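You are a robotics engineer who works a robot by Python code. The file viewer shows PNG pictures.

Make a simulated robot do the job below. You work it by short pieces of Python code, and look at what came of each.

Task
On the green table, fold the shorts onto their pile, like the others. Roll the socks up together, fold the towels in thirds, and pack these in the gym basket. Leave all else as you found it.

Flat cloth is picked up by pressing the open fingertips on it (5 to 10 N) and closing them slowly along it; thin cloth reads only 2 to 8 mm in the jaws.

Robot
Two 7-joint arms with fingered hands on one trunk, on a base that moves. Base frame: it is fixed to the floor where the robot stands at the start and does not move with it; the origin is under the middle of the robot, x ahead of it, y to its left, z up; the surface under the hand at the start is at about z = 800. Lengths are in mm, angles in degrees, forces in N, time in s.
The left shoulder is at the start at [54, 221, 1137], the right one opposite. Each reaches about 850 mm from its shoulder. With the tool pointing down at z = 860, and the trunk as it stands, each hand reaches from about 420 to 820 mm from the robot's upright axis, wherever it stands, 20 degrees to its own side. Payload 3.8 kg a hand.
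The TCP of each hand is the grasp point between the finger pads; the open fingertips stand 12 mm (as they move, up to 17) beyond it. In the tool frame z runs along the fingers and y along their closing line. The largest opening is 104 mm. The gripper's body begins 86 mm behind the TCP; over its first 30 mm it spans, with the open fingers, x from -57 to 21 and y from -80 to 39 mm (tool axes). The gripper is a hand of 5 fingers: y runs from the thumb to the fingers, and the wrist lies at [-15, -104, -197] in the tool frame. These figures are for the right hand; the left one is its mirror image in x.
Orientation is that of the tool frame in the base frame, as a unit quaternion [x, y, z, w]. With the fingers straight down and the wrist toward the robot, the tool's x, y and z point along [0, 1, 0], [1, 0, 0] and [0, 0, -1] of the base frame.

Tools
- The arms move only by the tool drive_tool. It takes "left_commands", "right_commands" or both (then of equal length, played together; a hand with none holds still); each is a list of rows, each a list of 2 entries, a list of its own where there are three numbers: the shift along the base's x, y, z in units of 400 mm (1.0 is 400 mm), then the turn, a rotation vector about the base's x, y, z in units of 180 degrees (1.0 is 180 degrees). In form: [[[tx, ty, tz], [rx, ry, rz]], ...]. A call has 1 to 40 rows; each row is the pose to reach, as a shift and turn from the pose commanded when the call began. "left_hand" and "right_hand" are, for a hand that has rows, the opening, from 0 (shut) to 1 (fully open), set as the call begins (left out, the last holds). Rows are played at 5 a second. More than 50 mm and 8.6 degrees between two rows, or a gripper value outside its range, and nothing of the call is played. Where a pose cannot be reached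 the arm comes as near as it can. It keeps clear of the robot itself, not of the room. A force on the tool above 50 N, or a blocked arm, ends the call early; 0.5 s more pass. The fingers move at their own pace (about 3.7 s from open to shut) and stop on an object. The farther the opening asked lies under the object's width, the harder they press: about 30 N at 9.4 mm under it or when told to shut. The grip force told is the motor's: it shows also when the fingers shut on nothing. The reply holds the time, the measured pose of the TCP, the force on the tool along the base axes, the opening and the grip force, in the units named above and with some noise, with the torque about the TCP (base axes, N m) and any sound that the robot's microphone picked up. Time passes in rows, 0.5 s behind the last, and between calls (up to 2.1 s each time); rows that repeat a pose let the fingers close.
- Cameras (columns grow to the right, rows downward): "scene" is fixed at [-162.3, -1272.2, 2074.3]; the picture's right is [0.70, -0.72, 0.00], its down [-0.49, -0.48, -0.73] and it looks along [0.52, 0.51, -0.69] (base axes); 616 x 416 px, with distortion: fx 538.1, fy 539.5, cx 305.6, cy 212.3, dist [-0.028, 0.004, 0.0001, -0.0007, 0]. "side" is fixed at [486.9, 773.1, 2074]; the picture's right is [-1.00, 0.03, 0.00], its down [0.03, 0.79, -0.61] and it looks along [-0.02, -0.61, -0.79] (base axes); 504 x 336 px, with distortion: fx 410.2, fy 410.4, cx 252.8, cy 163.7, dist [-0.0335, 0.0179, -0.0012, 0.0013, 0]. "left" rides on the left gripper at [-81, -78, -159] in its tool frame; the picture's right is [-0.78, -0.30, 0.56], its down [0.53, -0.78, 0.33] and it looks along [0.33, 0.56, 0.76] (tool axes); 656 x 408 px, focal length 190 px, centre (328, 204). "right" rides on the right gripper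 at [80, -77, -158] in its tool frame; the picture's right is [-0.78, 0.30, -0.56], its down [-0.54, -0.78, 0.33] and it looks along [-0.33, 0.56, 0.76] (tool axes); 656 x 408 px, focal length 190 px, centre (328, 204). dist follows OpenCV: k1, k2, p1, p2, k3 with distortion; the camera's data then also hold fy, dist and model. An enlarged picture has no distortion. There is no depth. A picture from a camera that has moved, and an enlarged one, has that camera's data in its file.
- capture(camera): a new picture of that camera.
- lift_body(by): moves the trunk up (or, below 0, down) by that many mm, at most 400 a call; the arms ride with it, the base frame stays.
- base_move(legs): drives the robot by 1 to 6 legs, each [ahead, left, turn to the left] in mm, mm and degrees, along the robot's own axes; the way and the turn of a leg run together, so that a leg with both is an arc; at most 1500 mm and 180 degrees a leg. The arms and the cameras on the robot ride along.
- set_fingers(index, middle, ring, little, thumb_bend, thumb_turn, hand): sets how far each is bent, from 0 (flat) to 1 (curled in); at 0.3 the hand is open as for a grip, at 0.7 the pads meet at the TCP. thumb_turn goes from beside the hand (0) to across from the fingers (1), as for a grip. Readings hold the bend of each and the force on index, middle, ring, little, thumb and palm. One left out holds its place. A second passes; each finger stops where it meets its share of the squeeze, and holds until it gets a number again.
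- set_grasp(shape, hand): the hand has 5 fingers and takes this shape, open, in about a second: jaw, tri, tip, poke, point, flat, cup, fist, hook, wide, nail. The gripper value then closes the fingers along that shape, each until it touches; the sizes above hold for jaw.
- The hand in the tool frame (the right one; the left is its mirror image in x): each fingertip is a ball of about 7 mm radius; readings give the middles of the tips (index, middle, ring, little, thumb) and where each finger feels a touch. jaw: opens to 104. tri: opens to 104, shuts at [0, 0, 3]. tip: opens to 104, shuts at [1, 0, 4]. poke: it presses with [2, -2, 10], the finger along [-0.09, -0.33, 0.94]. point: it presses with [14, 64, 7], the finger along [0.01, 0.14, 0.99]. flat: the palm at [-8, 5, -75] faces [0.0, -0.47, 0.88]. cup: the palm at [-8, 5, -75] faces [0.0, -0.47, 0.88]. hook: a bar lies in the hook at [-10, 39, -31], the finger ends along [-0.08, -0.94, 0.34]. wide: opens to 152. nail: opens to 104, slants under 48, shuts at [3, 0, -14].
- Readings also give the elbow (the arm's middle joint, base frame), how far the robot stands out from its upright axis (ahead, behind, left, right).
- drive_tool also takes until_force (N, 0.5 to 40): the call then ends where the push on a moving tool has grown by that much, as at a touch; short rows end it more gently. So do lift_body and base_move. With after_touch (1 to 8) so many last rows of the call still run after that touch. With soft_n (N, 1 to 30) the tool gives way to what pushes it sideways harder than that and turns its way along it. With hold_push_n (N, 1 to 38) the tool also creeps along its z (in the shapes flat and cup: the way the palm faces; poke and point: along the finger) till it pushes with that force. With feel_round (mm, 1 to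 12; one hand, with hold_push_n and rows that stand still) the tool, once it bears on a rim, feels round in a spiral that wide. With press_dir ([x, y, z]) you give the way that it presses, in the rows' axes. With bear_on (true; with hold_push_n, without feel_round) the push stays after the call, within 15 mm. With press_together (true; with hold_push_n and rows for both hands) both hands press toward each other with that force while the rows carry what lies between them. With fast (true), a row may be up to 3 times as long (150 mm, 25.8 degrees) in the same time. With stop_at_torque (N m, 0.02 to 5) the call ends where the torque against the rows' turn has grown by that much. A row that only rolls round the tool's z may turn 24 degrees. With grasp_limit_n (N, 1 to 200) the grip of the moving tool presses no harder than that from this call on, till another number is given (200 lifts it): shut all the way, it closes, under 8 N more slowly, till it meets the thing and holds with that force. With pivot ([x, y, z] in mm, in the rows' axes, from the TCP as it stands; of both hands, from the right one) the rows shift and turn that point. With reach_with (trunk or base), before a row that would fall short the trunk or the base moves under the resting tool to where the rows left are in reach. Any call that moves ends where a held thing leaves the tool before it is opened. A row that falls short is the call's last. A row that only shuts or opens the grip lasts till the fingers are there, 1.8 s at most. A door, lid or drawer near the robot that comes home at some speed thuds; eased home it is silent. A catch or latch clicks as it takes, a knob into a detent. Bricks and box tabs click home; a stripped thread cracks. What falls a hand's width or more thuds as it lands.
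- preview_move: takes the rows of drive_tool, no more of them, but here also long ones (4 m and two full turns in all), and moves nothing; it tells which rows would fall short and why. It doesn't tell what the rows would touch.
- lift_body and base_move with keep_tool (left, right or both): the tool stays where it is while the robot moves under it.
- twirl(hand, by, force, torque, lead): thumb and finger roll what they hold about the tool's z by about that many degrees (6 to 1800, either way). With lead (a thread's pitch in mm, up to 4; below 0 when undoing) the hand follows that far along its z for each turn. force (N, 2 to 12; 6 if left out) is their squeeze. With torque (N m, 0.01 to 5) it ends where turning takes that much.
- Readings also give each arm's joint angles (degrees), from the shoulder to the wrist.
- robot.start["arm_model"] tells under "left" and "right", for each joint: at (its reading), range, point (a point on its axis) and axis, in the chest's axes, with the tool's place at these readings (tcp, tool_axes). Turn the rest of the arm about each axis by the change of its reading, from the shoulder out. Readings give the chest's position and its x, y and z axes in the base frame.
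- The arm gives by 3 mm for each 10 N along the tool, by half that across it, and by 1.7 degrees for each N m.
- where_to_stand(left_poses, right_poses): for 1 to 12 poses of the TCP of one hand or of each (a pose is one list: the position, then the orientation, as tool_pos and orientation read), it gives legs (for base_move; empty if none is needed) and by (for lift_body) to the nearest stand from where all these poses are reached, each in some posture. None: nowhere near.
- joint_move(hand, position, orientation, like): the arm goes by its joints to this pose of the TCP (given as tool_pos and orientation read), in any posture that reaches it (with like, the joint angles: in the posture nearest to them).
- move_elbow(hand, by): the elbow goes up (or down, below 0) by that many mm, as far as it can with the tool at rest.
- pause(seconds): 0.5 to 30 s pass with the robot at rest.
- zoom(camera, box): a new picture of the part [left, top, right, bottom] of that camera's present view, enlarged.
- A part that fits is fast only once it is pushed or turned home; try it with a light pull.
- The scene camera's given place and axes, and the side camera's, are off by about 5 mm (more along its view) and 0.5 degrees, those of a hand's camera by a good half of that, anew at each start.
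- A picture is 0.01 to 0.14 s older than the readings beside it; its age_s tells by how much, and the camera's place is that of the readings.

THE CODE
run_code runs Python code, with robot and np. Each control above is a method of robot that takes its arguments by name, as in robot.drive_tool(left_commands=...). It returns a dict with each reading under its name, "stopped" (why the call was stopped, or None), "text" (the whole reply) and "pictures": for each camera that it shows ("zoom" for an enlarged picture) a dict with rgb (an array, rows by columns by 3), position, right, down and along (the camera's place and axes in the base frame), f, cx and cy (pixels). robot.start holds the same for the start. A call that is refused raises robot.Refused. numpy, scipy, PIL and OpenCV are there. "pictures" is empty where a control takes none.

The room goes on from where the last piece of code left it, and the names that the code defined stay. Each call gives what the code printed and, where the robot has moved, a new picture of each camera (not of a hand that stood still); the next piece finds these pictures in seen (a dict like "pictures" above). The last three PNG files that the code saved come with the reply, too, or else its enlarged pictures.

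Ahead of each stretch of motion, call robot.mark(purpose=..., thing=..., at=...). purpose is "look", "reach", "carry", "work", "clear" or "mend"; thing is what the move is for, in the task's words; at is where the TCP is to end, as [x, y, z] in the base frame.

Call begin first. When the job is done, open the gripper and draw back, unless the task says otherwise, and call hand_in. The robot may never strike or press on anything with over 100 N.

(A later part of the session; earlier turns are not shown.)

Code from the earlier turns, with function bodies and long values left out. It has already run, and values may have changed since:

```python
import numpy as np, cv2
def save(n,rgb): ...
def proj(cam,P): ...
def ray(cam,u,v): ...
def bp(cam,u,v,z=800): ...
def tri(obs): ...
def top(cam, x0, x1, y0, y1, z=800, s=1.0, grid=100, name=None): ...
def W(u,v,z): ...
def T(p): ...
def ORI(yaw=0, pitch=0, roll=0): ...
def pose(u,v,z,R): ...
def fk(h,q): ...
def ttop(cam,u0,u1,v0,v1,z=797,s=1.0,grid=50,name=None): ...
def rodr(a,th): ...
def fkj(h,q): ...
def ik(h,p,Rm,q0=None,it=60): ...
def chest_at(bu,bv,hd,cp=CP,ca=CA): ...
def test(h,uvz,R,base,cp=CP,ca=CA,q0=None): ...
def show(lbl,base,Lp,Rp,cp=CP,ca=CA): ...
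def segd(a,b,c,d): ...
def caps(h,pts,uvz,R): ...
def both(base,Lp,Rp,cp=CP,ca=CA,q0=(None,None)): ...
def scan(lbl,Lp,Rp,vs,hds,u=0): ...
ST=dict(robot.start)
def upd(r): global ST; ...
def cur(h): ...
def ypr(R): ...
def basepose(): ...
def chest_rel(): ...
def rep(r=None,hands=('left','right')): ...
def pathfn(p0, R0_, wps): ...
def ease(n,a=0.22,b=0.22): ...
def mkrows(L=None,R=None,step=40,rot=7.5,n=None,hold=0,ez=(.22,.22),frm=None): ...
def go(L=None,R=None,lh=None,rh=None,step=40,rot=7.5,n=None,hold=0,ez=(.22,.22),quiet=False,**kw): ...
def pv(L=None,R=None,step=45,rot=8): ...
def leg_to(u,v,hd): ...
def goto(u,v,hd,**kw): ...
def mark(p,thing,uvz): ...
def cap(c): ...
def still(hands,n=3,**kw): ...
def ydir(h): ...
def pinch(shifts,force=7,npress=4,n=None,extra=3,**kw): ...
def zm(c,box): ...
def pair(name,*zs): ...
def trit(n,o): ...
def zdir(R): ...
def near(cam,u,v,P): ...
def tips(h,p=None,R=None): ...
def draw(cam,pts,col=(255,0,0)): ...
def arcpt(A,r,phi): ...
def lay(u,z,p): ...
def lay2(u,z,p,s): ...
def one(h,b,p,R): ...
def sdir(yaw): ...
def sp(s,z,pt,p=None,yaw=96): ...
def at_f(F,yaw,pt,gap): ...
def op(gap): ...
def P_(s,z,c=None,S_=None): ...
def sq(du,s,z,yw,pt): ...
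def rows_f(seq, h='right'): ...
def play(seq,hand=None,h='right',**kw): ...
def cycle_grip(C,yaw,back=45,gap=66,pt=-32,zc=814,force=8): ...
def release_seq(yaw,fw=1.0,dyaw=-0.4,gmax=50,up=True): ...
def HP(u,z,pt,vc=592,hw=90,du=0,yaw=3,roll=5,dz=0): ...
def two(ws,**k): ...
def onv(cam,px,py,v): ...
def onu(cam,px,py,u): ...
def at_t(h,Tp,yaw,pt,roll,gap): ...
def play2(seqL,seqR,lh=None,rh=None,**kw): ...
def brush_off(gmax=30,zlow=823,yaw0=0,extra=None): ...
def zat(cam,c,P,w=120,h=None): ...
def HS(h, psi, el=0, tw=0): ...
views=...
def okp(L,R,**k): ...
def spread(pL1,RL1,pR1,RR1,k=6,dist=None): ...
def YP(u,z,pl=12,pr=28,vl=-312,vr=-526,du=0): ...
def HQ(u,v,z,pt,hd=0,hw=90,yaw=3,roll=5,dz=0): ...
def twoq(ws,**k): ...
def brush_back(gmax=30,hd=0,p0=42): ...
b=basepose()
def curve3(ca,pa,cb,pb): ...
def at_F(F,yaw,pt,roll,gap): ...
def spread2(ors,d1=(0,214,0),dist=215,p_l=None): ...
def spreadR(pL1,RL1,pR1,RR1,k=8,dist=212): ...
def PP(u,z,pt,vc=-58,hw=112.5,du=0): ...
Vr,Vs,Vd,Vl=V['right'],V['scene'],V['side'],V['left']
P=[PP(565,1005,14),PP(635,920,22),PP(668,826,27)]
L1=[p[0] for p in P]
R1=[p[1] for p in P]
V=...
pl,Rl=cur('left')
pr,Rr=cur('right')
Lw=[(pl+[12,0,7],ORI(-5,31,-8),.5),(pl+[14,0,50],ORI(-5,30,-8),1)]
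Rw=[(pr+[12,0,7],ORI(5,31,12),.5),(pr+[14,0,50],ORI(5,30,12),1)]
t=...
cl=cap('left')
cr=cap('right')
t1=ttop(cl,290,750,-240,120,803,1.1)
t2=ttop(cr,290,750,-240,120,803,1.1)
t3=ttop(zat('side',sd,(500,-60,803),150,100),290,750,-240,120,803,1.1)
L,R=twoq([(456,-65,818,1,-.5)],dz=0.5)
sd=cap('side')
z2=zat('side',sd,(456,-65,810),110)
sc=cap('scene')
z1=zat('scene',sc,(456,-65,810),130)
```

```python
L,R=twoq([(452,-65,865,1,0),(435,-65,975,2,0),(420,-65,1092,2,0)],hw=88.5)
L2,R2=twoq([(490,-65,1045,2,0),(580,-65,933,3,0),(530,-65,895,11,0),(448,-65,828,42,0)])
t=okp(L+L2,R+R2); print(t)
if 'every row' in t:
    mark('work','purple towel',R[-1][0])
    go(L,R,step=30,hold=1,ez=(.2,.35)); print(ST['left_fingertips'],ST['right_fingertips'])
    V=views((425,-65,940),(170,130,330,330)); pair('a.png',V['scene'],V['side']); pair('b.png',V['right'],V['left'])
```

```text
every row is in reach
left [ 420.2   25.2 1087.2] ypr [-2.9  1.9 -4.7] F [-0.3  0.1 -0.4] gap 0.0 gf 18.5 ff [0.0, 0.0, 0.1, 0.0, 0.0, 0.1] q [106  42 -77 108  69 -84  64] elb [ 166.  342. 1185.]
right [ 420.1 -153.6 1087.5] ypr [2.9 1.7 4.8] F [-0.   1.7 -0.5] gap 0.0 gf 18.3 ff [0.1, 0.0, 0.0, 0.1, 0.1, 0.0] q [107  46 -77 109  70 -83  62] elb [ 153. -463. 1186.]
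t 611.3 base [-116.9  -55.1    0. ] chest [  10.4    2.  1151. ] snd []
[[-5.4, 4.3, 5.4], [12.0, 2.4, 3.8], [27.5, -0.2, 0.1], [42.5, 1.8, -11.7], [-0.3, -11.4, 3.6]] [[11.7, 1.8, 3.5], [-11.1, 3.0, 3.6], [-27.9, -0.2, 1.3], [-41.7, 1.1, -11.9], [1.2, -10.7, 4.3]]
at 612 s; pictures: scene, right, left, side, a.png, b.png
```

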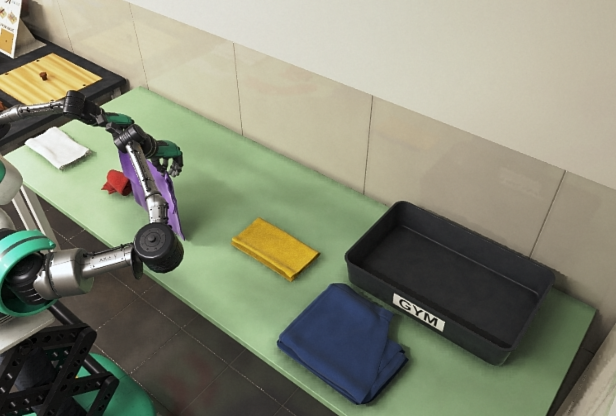

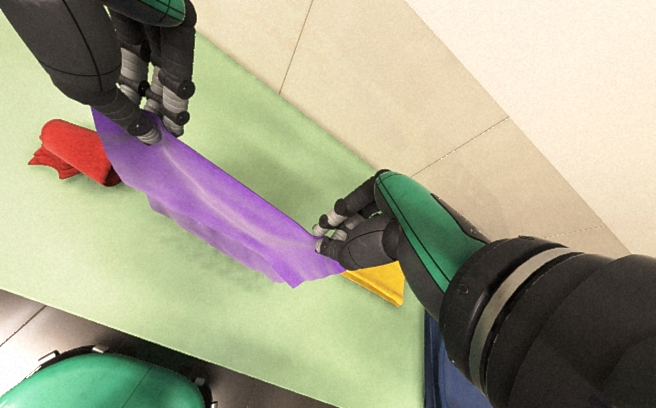

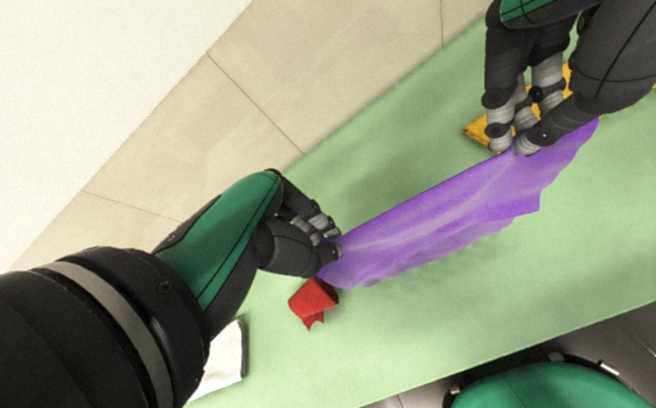

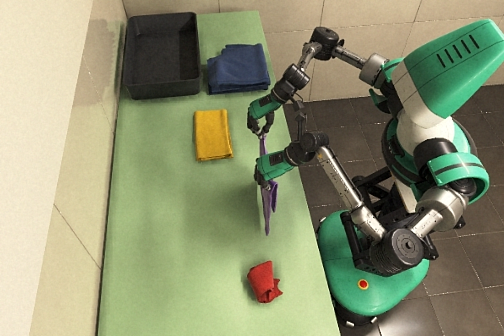

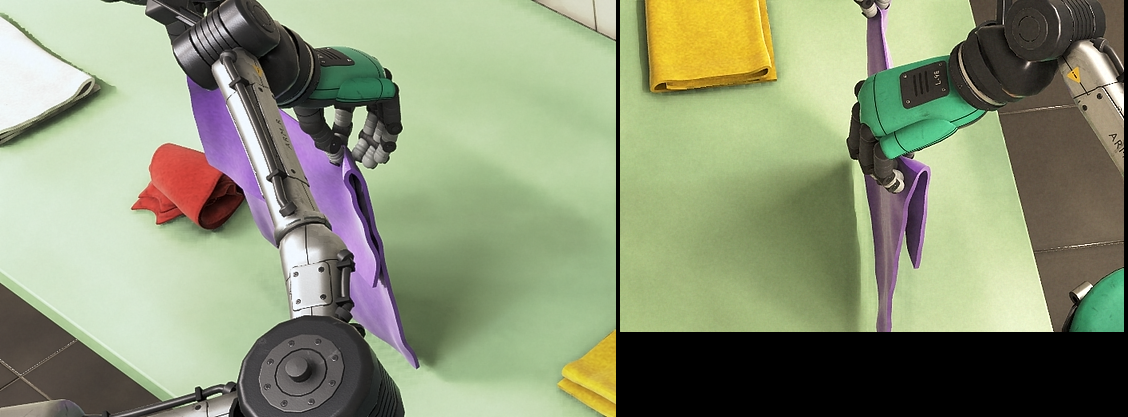

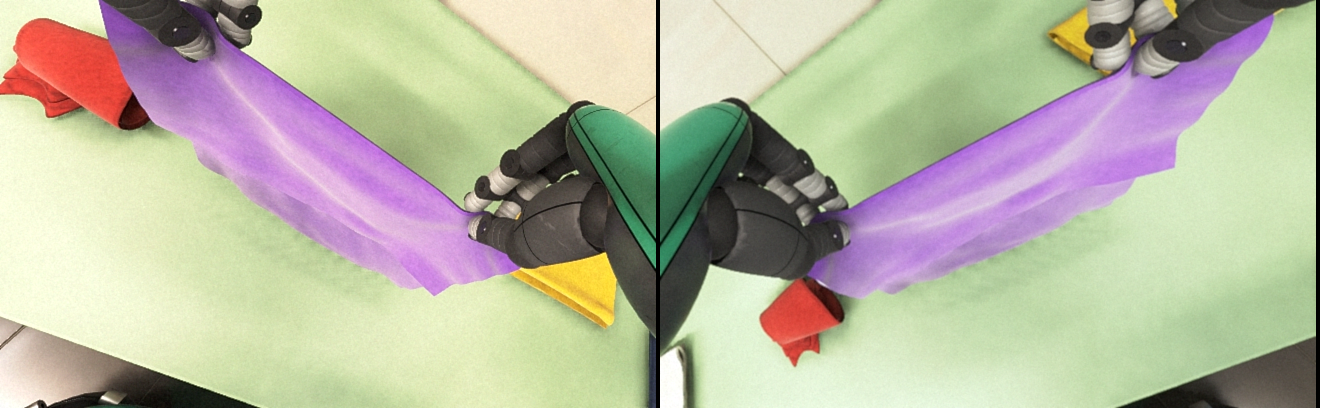

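```python
Vr,Vs,Vd,Vl=V['right'],V['scene'],V['side'],V['left']
for n,(x,y) in dict(top=(348,167),flap=(377,288),bot=(418,367)).items(): print(n,onv(Vs,x,y,-205))
sd=cap('side'); print('L top',onv(Vd,305,166,66),'flap',onv(Vd,298,268,66),'bot',onv(sd,267,235,64))
L,R=twoq([(447,-65,1073,2,0),(487,-65,1048,2,0),(535,-65,992,2,0),(582,-65,934,2,0)],hw=89.8)
t=okp(L,R,step=22); print(t)
if 'every row' in t:
    mark('work','purple towel',R[-1][0])
    go(L,R,step=22)
    V=views((525,-65,850),(170,110,400,400)); pair('a.png',V['scene'],V['side'])
    cl=cap('left'); cr=cap('right')
    t1=ttop(cl,370,690,-250,120,803,1.3); t2=ttop(cr,370,690,-250,120,803,1.3); t3=ttop(V['side'],370,690,-250,120,803,1.3); pair('b.png',t1,t2,t3)
```

```text
top [ 386.3 -205.  1096.2]
flap [ 387.4 -205.   950.4]
bot [ 412.6 -205.   824.5]
L top [ 404.8   66.  1121.5] flap [403.8  66.  958.2] bot [423.2  64.  809.6]
every row is in reach
left [582.5  24.7 933.1] ypr [-3.1  1.9 -5.3] F [-0.6 -1.2 -0.1] gap 0.0 gf 17.8 ff [0.0, 0.1, 0.0, 0.1, 0.0, 0.0] q [ 93  25 -85  67  61 -59  48] elb [ 211.  262. 1124.]
right [ 581.9 -154.9  933.2] ypr [2.9 1.9 5.1] F [0.2 2.5 0.2] gap 0.0 gf 18.1 ff [0.0, 0.0, 0.0, 0.1, 0.1, 0.0] q [ 92  28 -84  69  61 -59  46] elb [ 204. -384. 1120.]
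t 617.0 base [-116.9  -55.1    0. ] chest [  11.1    1.8 1149.9] snd []
at 617 s; pictures: scene, right, left, side, a.png, b.png
```

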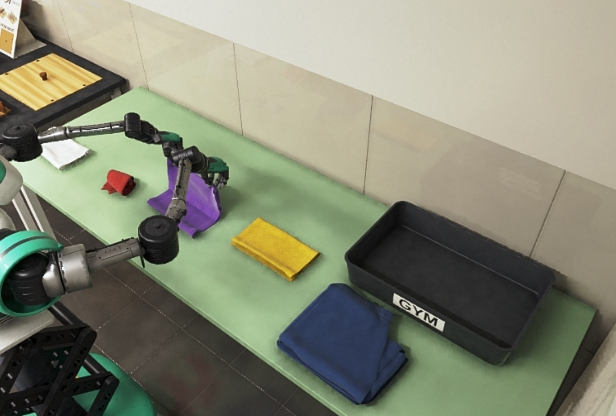

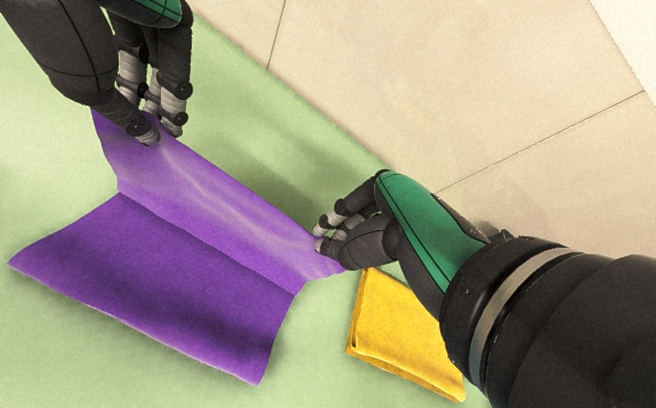

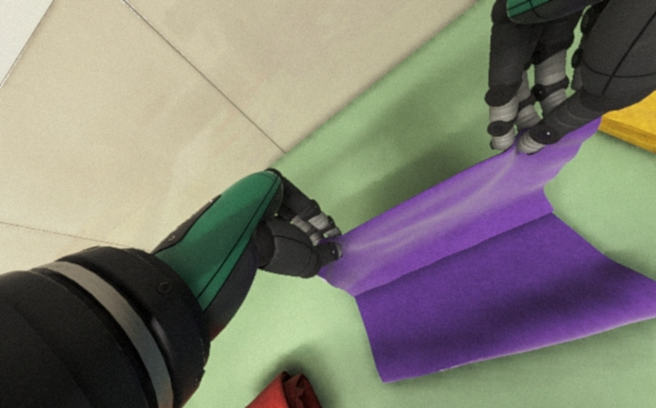

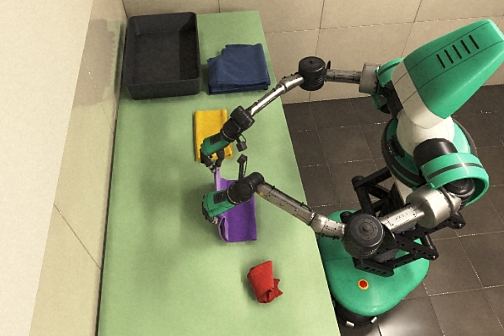

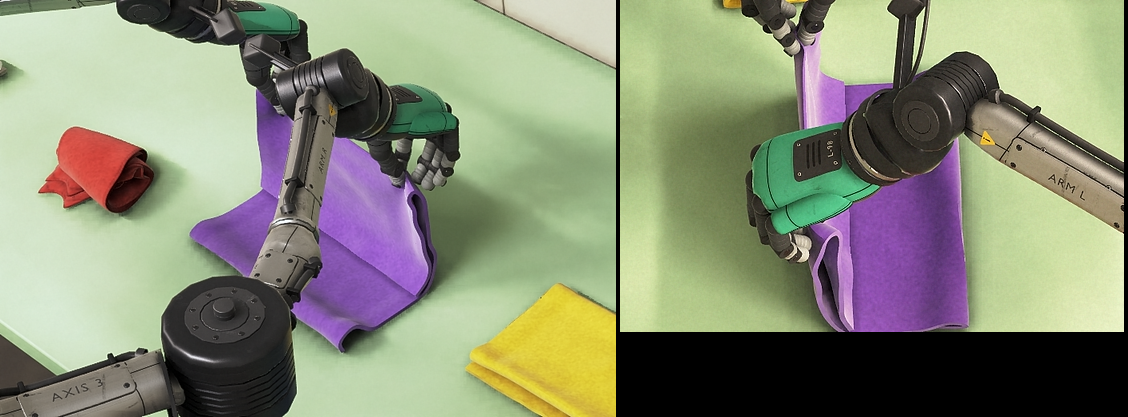

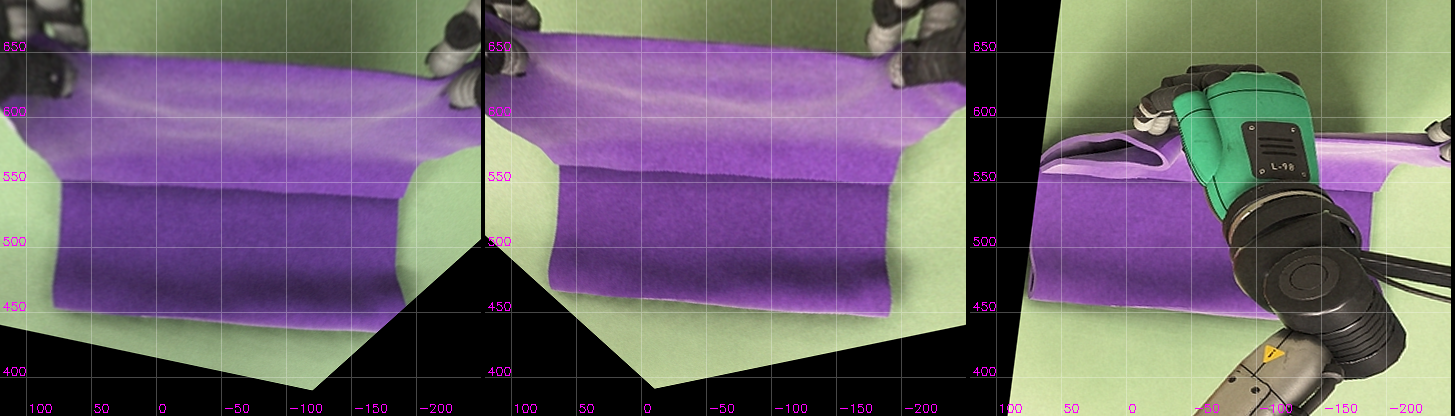

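```python
zs=zm('scene',[180,180,235,245]); zd=zm('side',[205,200,265,250]); pair('a.png',zs,zd)
for n,(x,y) in dict().items(): pass
```

```text
at 617 s; pictures: a.png
```

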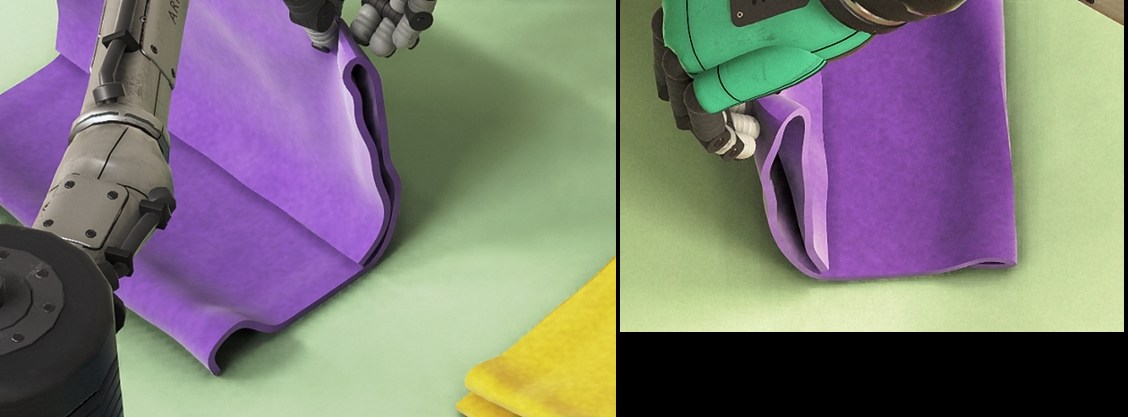

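```python
for pt in (0,-10,-20):
    print(pt,[both(b,*HQ(u,-65,z,pt,0,hw=91)) for u,z in ((215,1095),(215,1030),(260,1030))])
for pt in (-10,-18):
    L,R=twoq([(470,-65,1060,0,0),(340,-65,1100,pt/2,0),(218,-65,1090,pt,0),(212,-65,1030,pt,0),(300,-65,1028,pt/2,0),(450,-65,1022,0,0),(570,-65,950,2,0)],hw=90)
    print(pt,okp(L,R,step=40))
```

```text
0 [None, None, (2, 0, 8)]
-10 [(8, 7, 7), (1, 0, 7), (9, 8, 7)]
-20 [(15, 14, 5), (9, 7, 5), (17, 16, 5)]
-10 every row is in reach
-18 every row is in reach
at 617 s; pictures: scene, side
```

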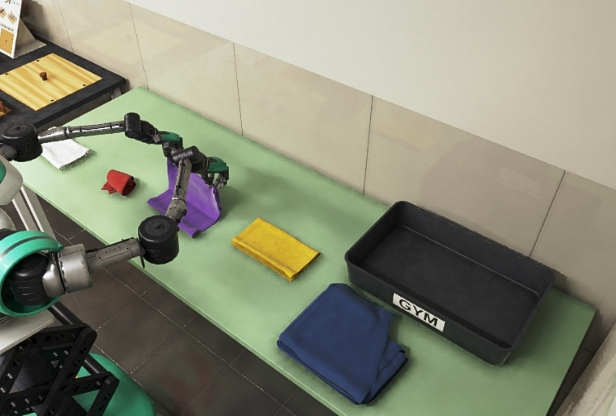

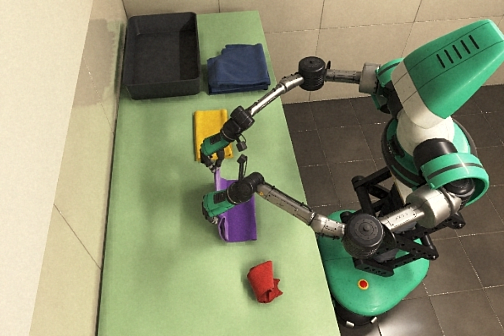

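```python
La,Ra_=twoq([(520,-65,1000,1,0),(445,-65,1075,-2,0),(330,-65,1098,-9,0),(228,-65,1085,-17,0),(215,-65,1012,-18,0)],hw=90)
Lb,Rb_=twoq([(260,-65,1003,-14,0),(360,-65,1000,-5,0),(500,-65,985,1,0)],hw=90)
t=okp(La+Lb,Ra_+Rb_,step=36); print(t)
if 'every row' in t:
    mark('mend','purple towel',Rb_[-1][0])
    go(La,Ra_,step=28,ez=(.2,.3),quiet=True)
    sd=cap('side'); z0=zat('side',sd,(240,-65,850),130,110)
    go(Lb,Rb_,step=20,ez=(.2,.2)); print(ST['left_fingertips'],ST['right_fingertips'])
    V=views((440,-65,850),(150,110,400,400)); pair('a.png',V['scene'],V['side']); pair('b.png',z0)
```

```text
every row is in reach
left [500.3  24.9 985.4] ypr [-3.1  0.6 -5. ] F [-0.9 -0.5 -0.1] gap 0.0 gf 18.4 ff [0.0, 0.0, 0.0, 0.1, 0.0, 0.0] q [ 98  36 -84  92  62 -70  58] elb [ 187.  316. 1146.]
right [ 500.4 -154.6  984.1] ypr [2.8 0.9 4.9] F [ 0.1  1.8 -0.1] gap 0.0 gf 17.5 ff [0.1, 0.0, 0.0, 0.1, 0.0, 0.0] q [ 97  39 -83  93  62 -70  56] elb [ 178. -437. 1143.]
t 626.8 base [-116.9  -55.1    0. ] chest [  10.8    2.1 1150.8] snd []
[[-5.4, 4.3, 5.4], [11.3, 3.2, 4.4], [27.5, -0.2, 0.1], [42.5, 1.8, -11.7], [1.2, -10.3, 3.2]] [[12.8, 2.5, 4.1], [-10.6, 3.1, 4.2], [-27.9, -0.2, 1.3], [-41.7, 1.1, -11.9], [1.2, -10.7, 4.3]]
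at 627 s; pictures: scene, right, left, side, a.png, b.png
```

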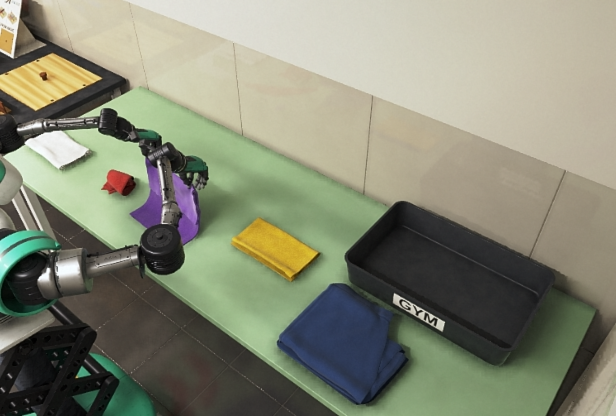

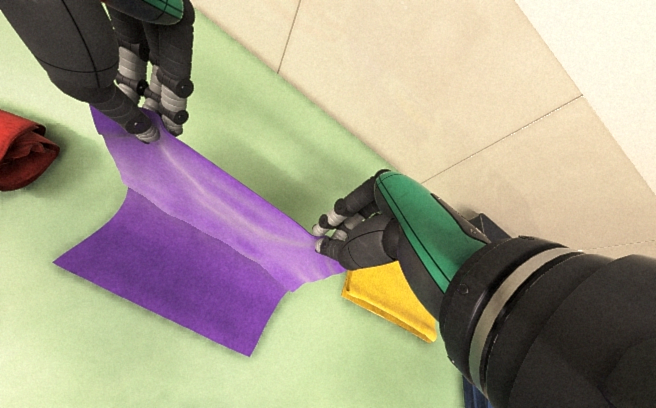

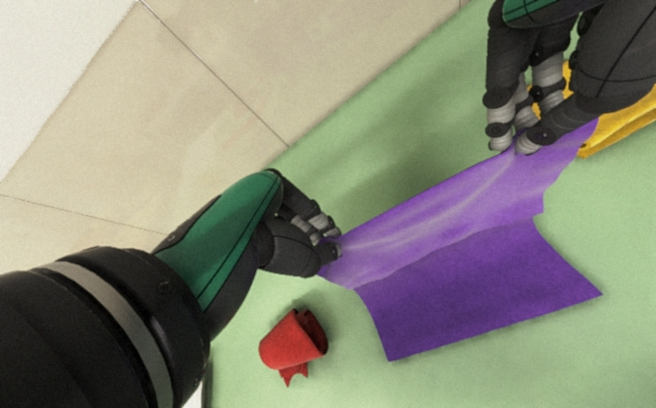

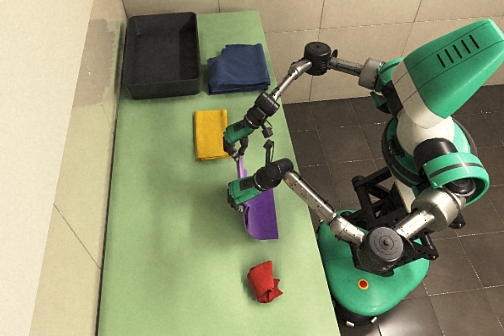

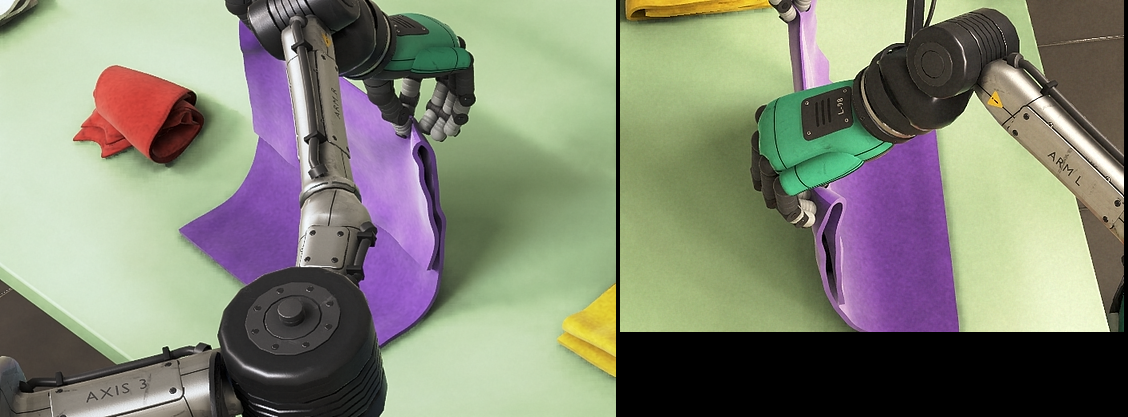

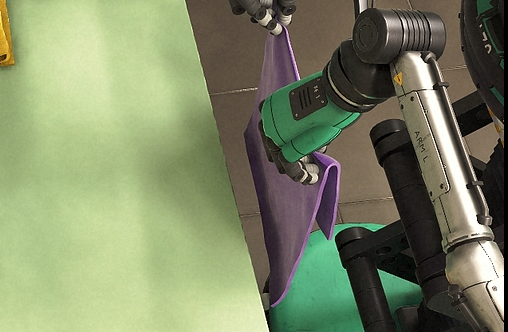

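```python
Vr,Vs,Vd,Vl=V['right'],V['scene'],V['side'],V['left']
cl=cap('left'); cr=cap('right'); sd=cap('side')
print([T(bp(cr,*p,803)) for p in ((52,262),(249,356))],[T(bp(cl,*p,803)) for p in ((389,361),(603,294))],T(bp(sd,278,238.5,803)))
print('flap R',trit('fR',[(cr,287,291),(cl,543,212),(Vs,428,270)]),'flap L',trit('fL',[(cr,128,187),(cl,356,289),(Vs,255,133),(Vd,218,304)]))
print(onv(Vd,218,304,66),onv(Vd,215,200,66),onv(Vs,428,270,-205),onv(Vs,425,143,-205))
```

```text
[array([392.4,  71. , 803. ]), array([ 377.6, -182. ,  803. ])] [array([378.1,  80. , 803. ]), array([ 364.9, -177.4,  803. ])] [387.   78.7 803. ]
fR [ 462.9 -187.6  835.2] [array([0.4, 3.8]), array([-6.2, -2.2]), array([-1.5, -0.2])]
fL [483.3  64.7 847.2] [array([-6.3,  3.5]), array([ 0.2, -5.9]), array([ 1.6, -3.4]), array([4.3, 2.7])]
flap R [ 462.9 -187.6  835.2] flap L [483.3  64.7 847.2]
[487.1  66.  855.2] [ 488.    66.  1016.6] [ 452.1 -205.   854.3] [ 473.6 -205.   985.5]
at 627 s; pictures: none, as the robot has not moved
```

```python
L,R=twoq([(533,-61,954,2,-3)],hw=90)
mark('work','purple towel',R[-1][0])
go(L,R,step=14,quiet=True)
zs=zm('scene',[170,175,225,245]); zd=zm('side',[215,195,285,255]); pair('a.png',zs,zd)
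```

```text
at 629 s; pictures: scene, right, left, side, a.png
```

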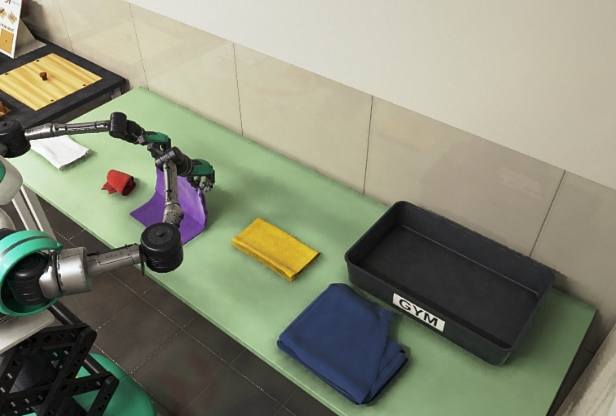

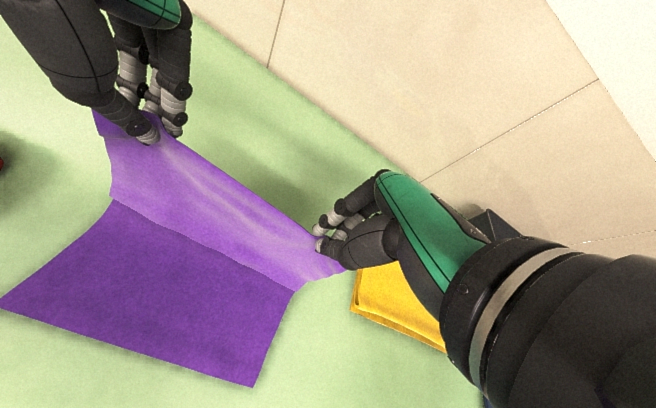

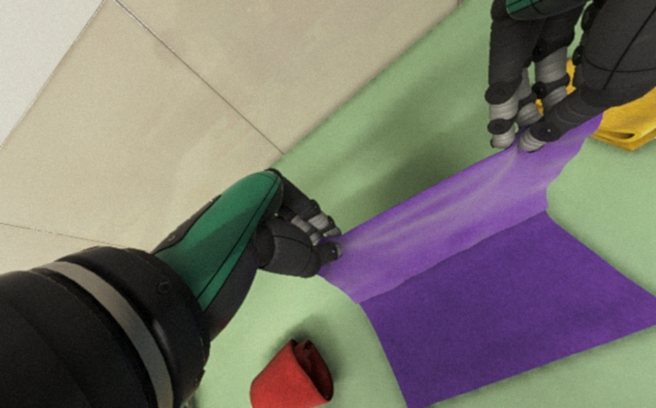

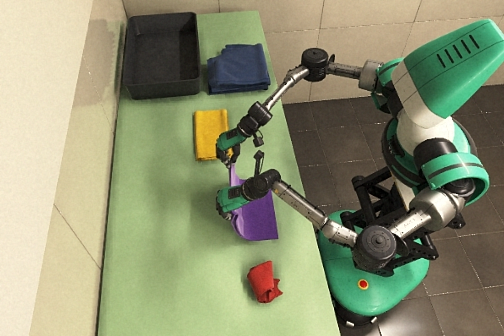

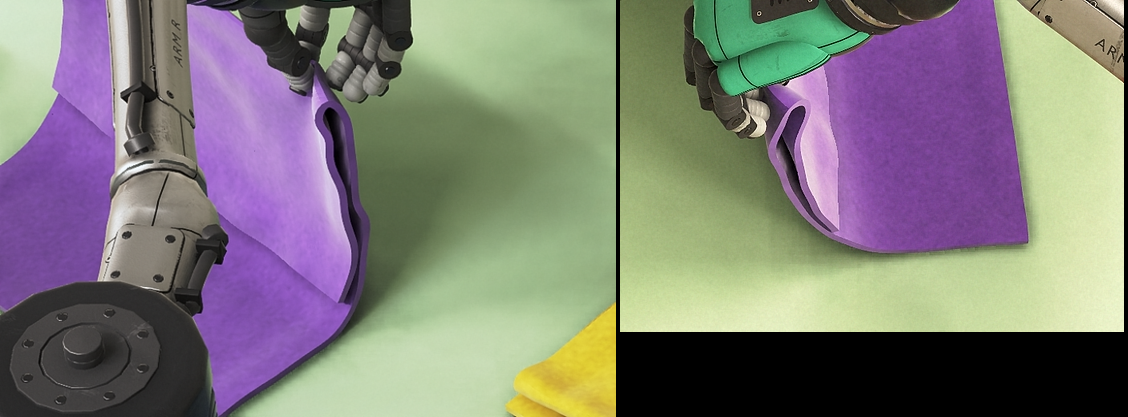

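```python
L,R=twoq([(505,-59,947,3,-3),(478,-58,932,6,-3),(448,-56,908,13,-3)],hw=90.3)
mark('work','purple towel',(360,-143,828))
go(L,R,step=14,rot=5,ez=(.15,.1),quiet=True)
zs=zm('scene',[160,180,220,250]); zd=zm('side',[225,195,290,255]); pair('a.png',zs,zd)
```

```text
at 631 s; pictures: scene, right, left, side, a.png
```

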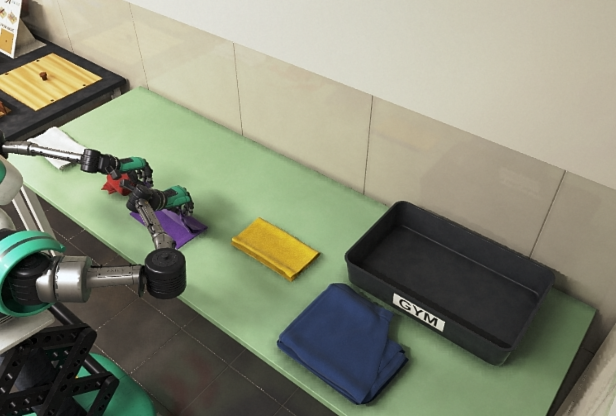

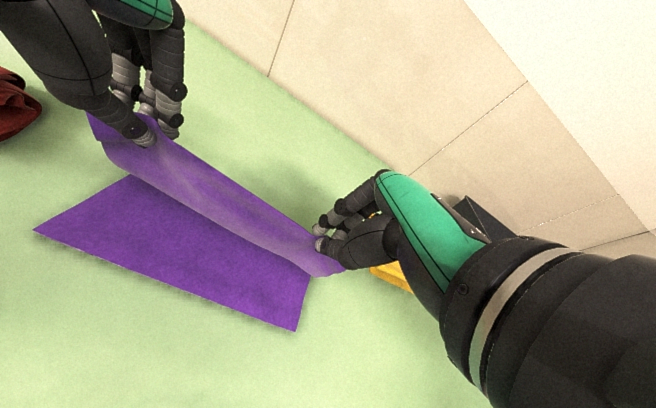

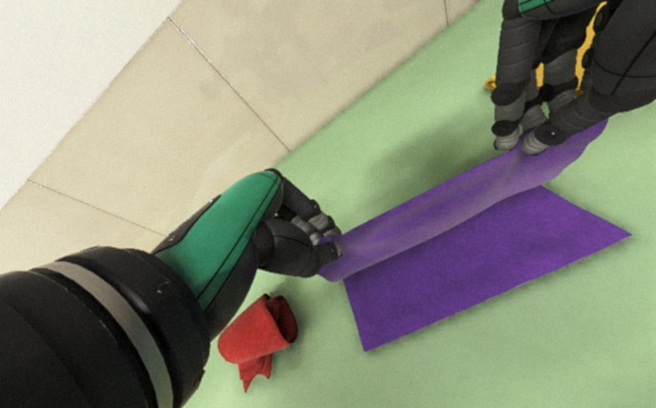

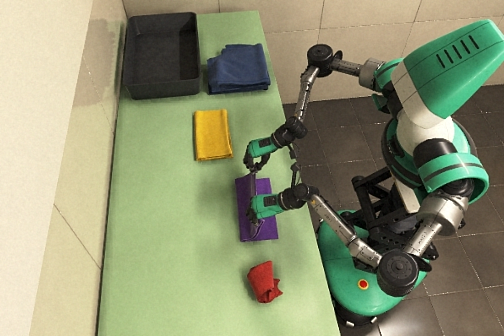

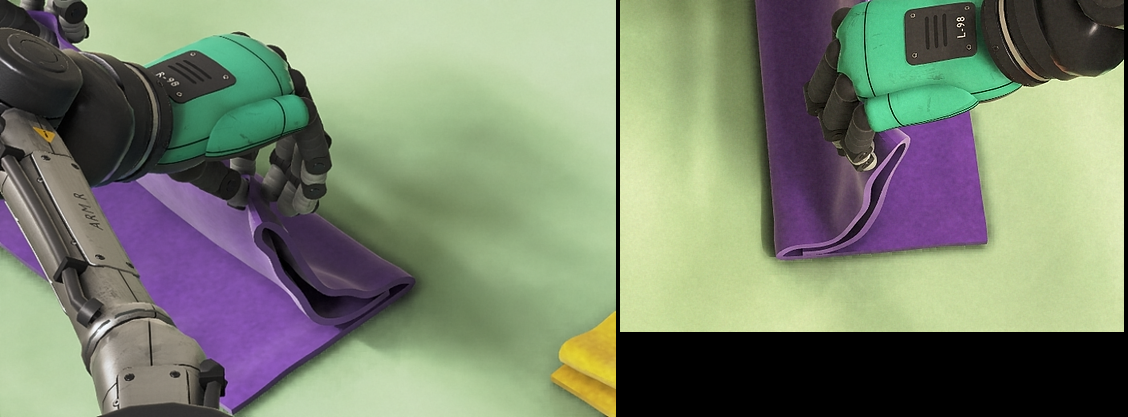

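```python
print('crease',T(bp(zd,157,255,808)),'flap tip',T(bp(zd,183,252,808)),'bottom tip',T(bp(zd,367,243,803)))
print('crease',T(bp(zs,414,282,808)),'flap tip',T(bp(zs,385,295,808)))
ft=T(bp(zd,183,252,808))[0]-7; uf=ft-142+13; print(uf)
L,R=twoq([((448+uf)/2,-54,868,27,-3),(uf,-52,828,42,-3)],hw=90.5)
t=okp(L,R,step=16,rot=5); print(t)
if 'every row' in t:
    go(L,R,step=16,rot=5,ez=(.1,.25))
    zs=zm('scene',[140,185,220,255]); zd=zm('side',[220,165,310,255]); pair('a.png',zs,zd)
```

```text
crease [517.   74.8 808. ] flap tip [500.8  74.8 808. ] bottom tip [386.2  80.8 803. ]
crease [ 495.4 -205.6  808. ] flap tip [ 478.3 -200.5  808. ]
364.8280383738086
every row is in reach
left [369.7  38.4 828.5] ypr [-6.  41.9 -5.1] F [-0.4 -2.5  0.3] gap 0.0 gf 17.5 ff [0.0, 0.0, 0.0, 0.1, 0.1, 0.0] q [  62   53 -100  124  -36  -71  110] elb [  92.  382. 1020.]
right [ 359.6 -142.4  828.4] ypr [-0.2 42.   4.9] F [0.1 2.6 0.2] gap 0.0 gf 17.9 ff [0.0, 0.1, 0.0, 0.0, 0.0, 0.0] q [  67   47 -107  124  -33  -84  112] elb [ 115. -469. 1022.]
t 633.2 base [-116.9  -55.1    0. ] chest [  11.     2.1 1149.9] snd []
at 633 s; pictures: scene, right, left, side, a.png
```

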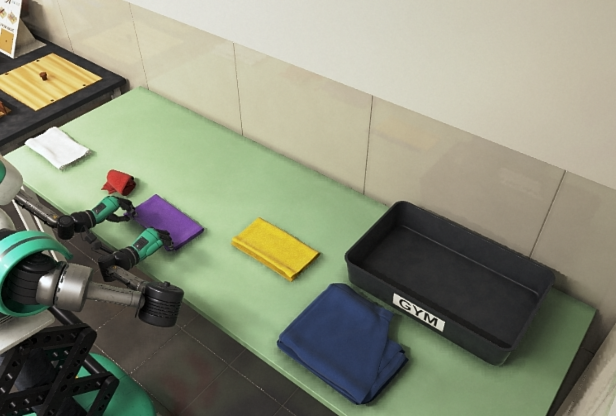

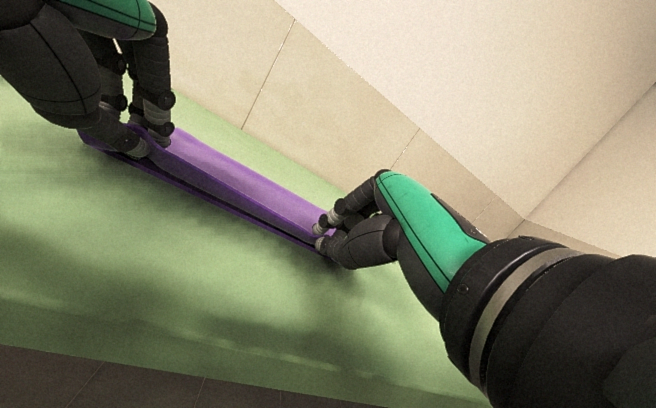

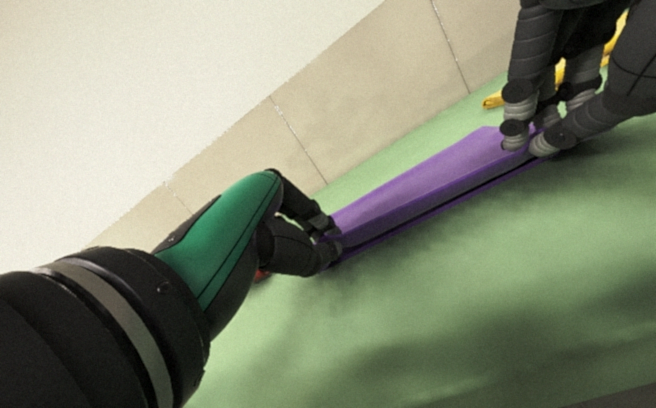

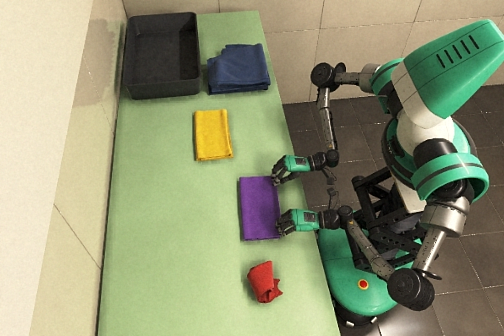

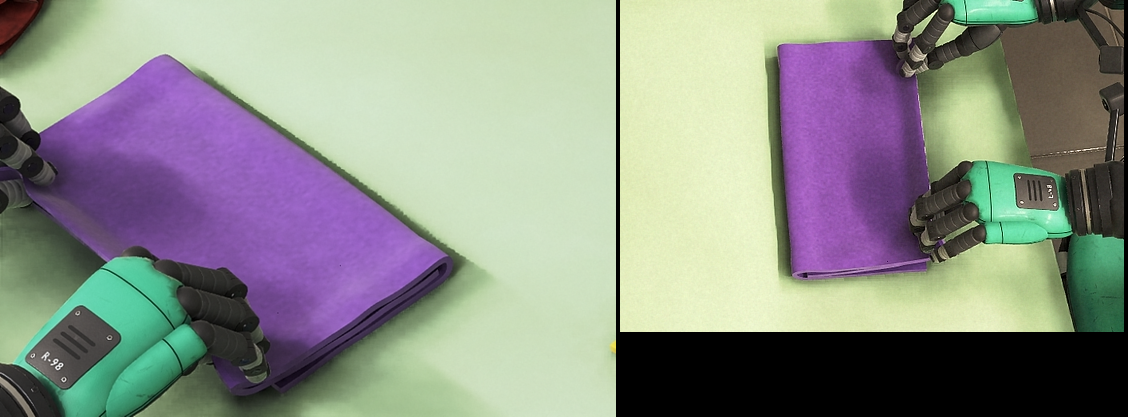

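```python
o=brush_back(hd=-3)
for h in o: o[h]=o[h][:5]+[(p+np.array([d,0,0]),R) for (p,R),d in zip(o[h][5:],(3,10,24,45,70))]
t=robot.preview_move(left_commands=rows_f(o['left'],'left'),right_commands=rows_f(o['right'],'right'))['text'].split('\n')[0]; print(t)
if 'every row' in t:
    mark('clear','purple towel',o['right'][-1][0])
    play2(o['left'],o['right'],op(30),op(30))
    zs=zm('scene',[125,180,220,255]); zd=zm('side',[220,165,310,255]); pair('a.png',zs,zd)
    cl=cap('left'); cr=cap('right')
    t1=ttop(cl,320,560,-230,120,815,1.3); t2=ttop(cr,320,560,-230,120,815,1.3); t3=ttop(zd,320,560,-230,120,815,1.3); pair('b.png',t1,t2,t3)
```

```text
every row is in reach
left [368.1  43.5 892.7] ypr [-5.7  2.4 -4.5] F [-0.6  0.7  0.1] gap 30.4 gf 0.0 ff [0.0, 0.0, 0.0, 0.1, 0.0, 0.0] q [ 86  54 -88 125  43 -70  75] elb [ 126.  386. 1103.]
right [ 358.5 -139.8  891.7] ypr [0.1 2.  5.2] F [0.1 0.8 0. ] gap 30.0 gf 0.1 ff [0.0, 0.1, 0.0, 0.0, 0.1, 0.0] q [ 86  51 -89 126  41 -75  83] elb [ 136. -482. 1102.]
t 636.4 base [-116.9  -55.1    0. ] chest [  10.8    2.1 1150.1] snd []
at 636 s; pictures: scene, right, left, side, a.png, b.png
```

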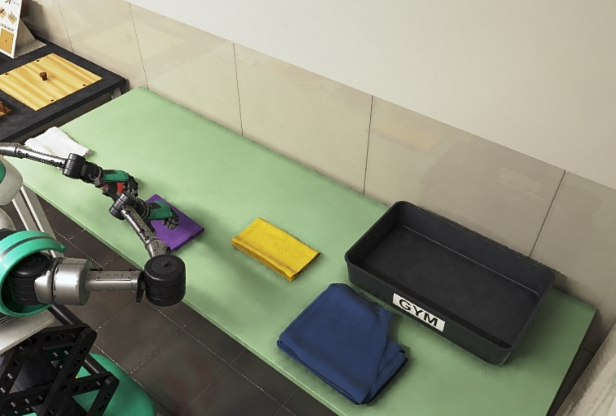

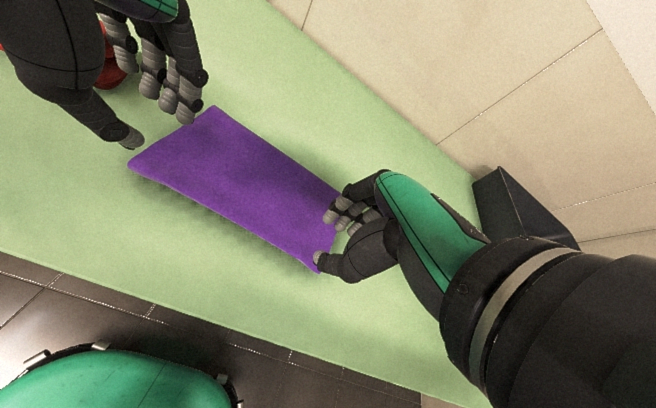

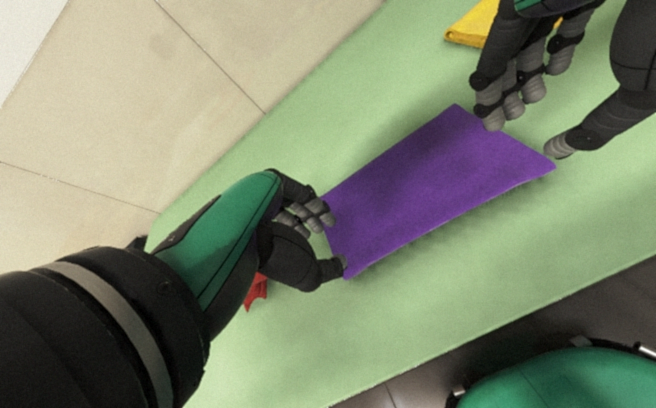

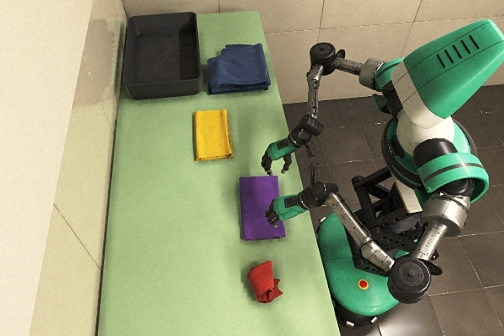

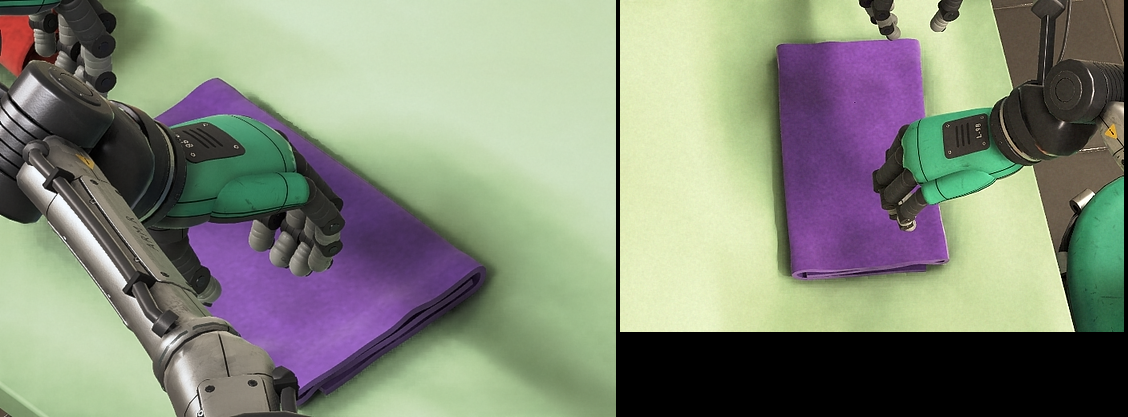

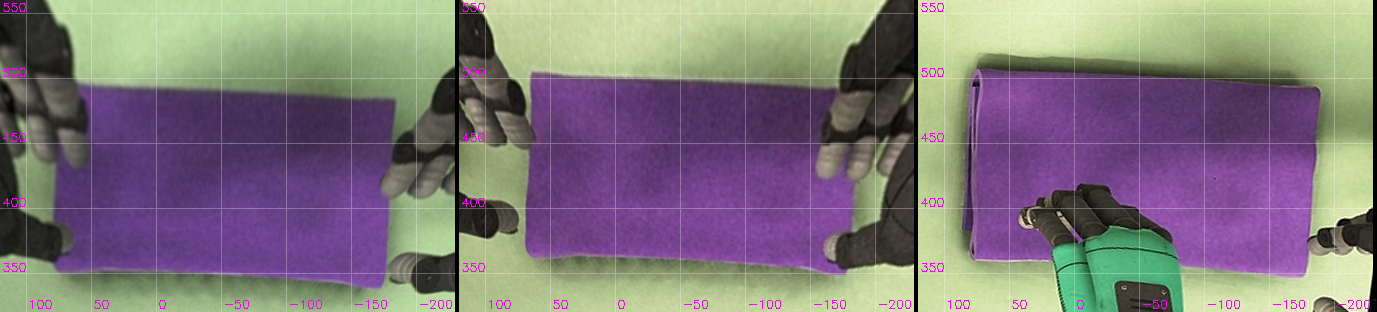

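```python
sc=cap('scene'); sd=cap('side'); 
save('a.png',sc['rgb'])
V=views((430,-54,812))
print(V.keys())
pair('b.png',V['scene'],V['side'])
pair('c.png',V['left'],V['right'])
rep()
```

```text
dict_keys(['scene', 'side', 'right', 'left'])
left [368.1  43.5 892.7] ypr [-5.7  2.4 -4.5] F [-0.6  0.7  0.1] gap 30.4 gf 0.0 ff [0.0, 0.0, 0.0, 0.1, 0.0, 0.0] q [ 86  54 -88 125  43 -70  75] elb [ 126.  386. 1103.]
right [ 358.5 -139.8  891.7] ypr [0.1 2.  5.2] F [0.1 0.8 0. ] gap 30.0 gf 0.1 ff [0.0, 0.1, 0.0, 0.0, 0.1, 0.0] q [ 86  51 -89 126  41 -75  83] elb [ 136. -482. 1102.]
t 636.4 base [-116.9  -55.1    0. ] chest [  10.8    2.1 1150.1] snd []
at 636 s; pictures: a.png, b.png, c.png
```

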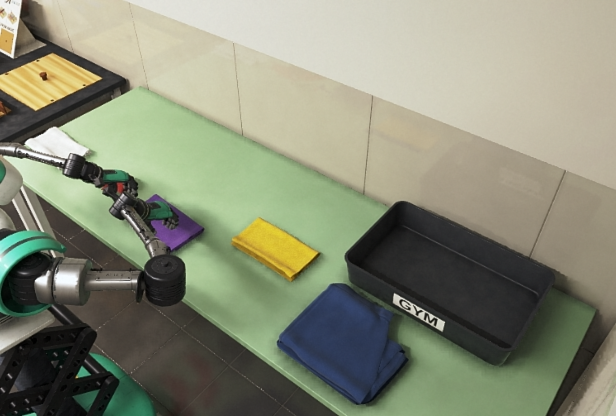

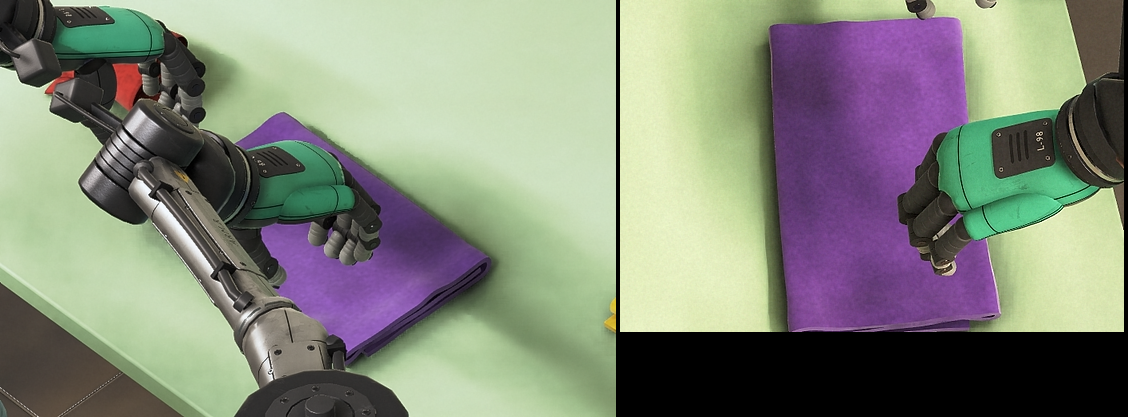

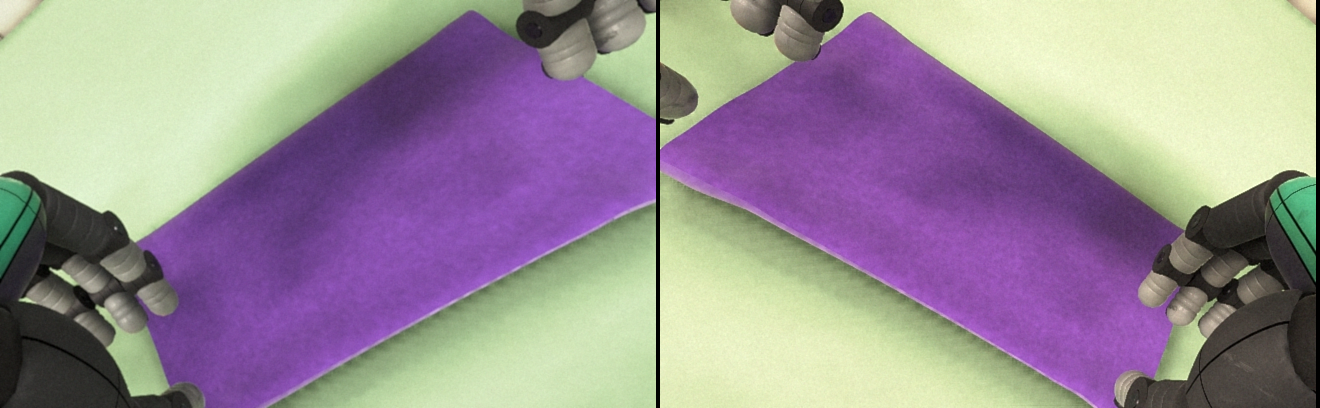

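```python
z1=zat('scene',sc,(420,-183,808),50,34)
z2=zat('scene',sc,(580,-557,808),50,34)
pair('a.png',z1,z2)
z3=zat('scene',sc,(770,-930,830),240,160)
save('b.png',z3['rgb'])
save('c.png',sd['rgb'])
```

```text
at 636 s; pictures: a.png, b.png, c.png
```

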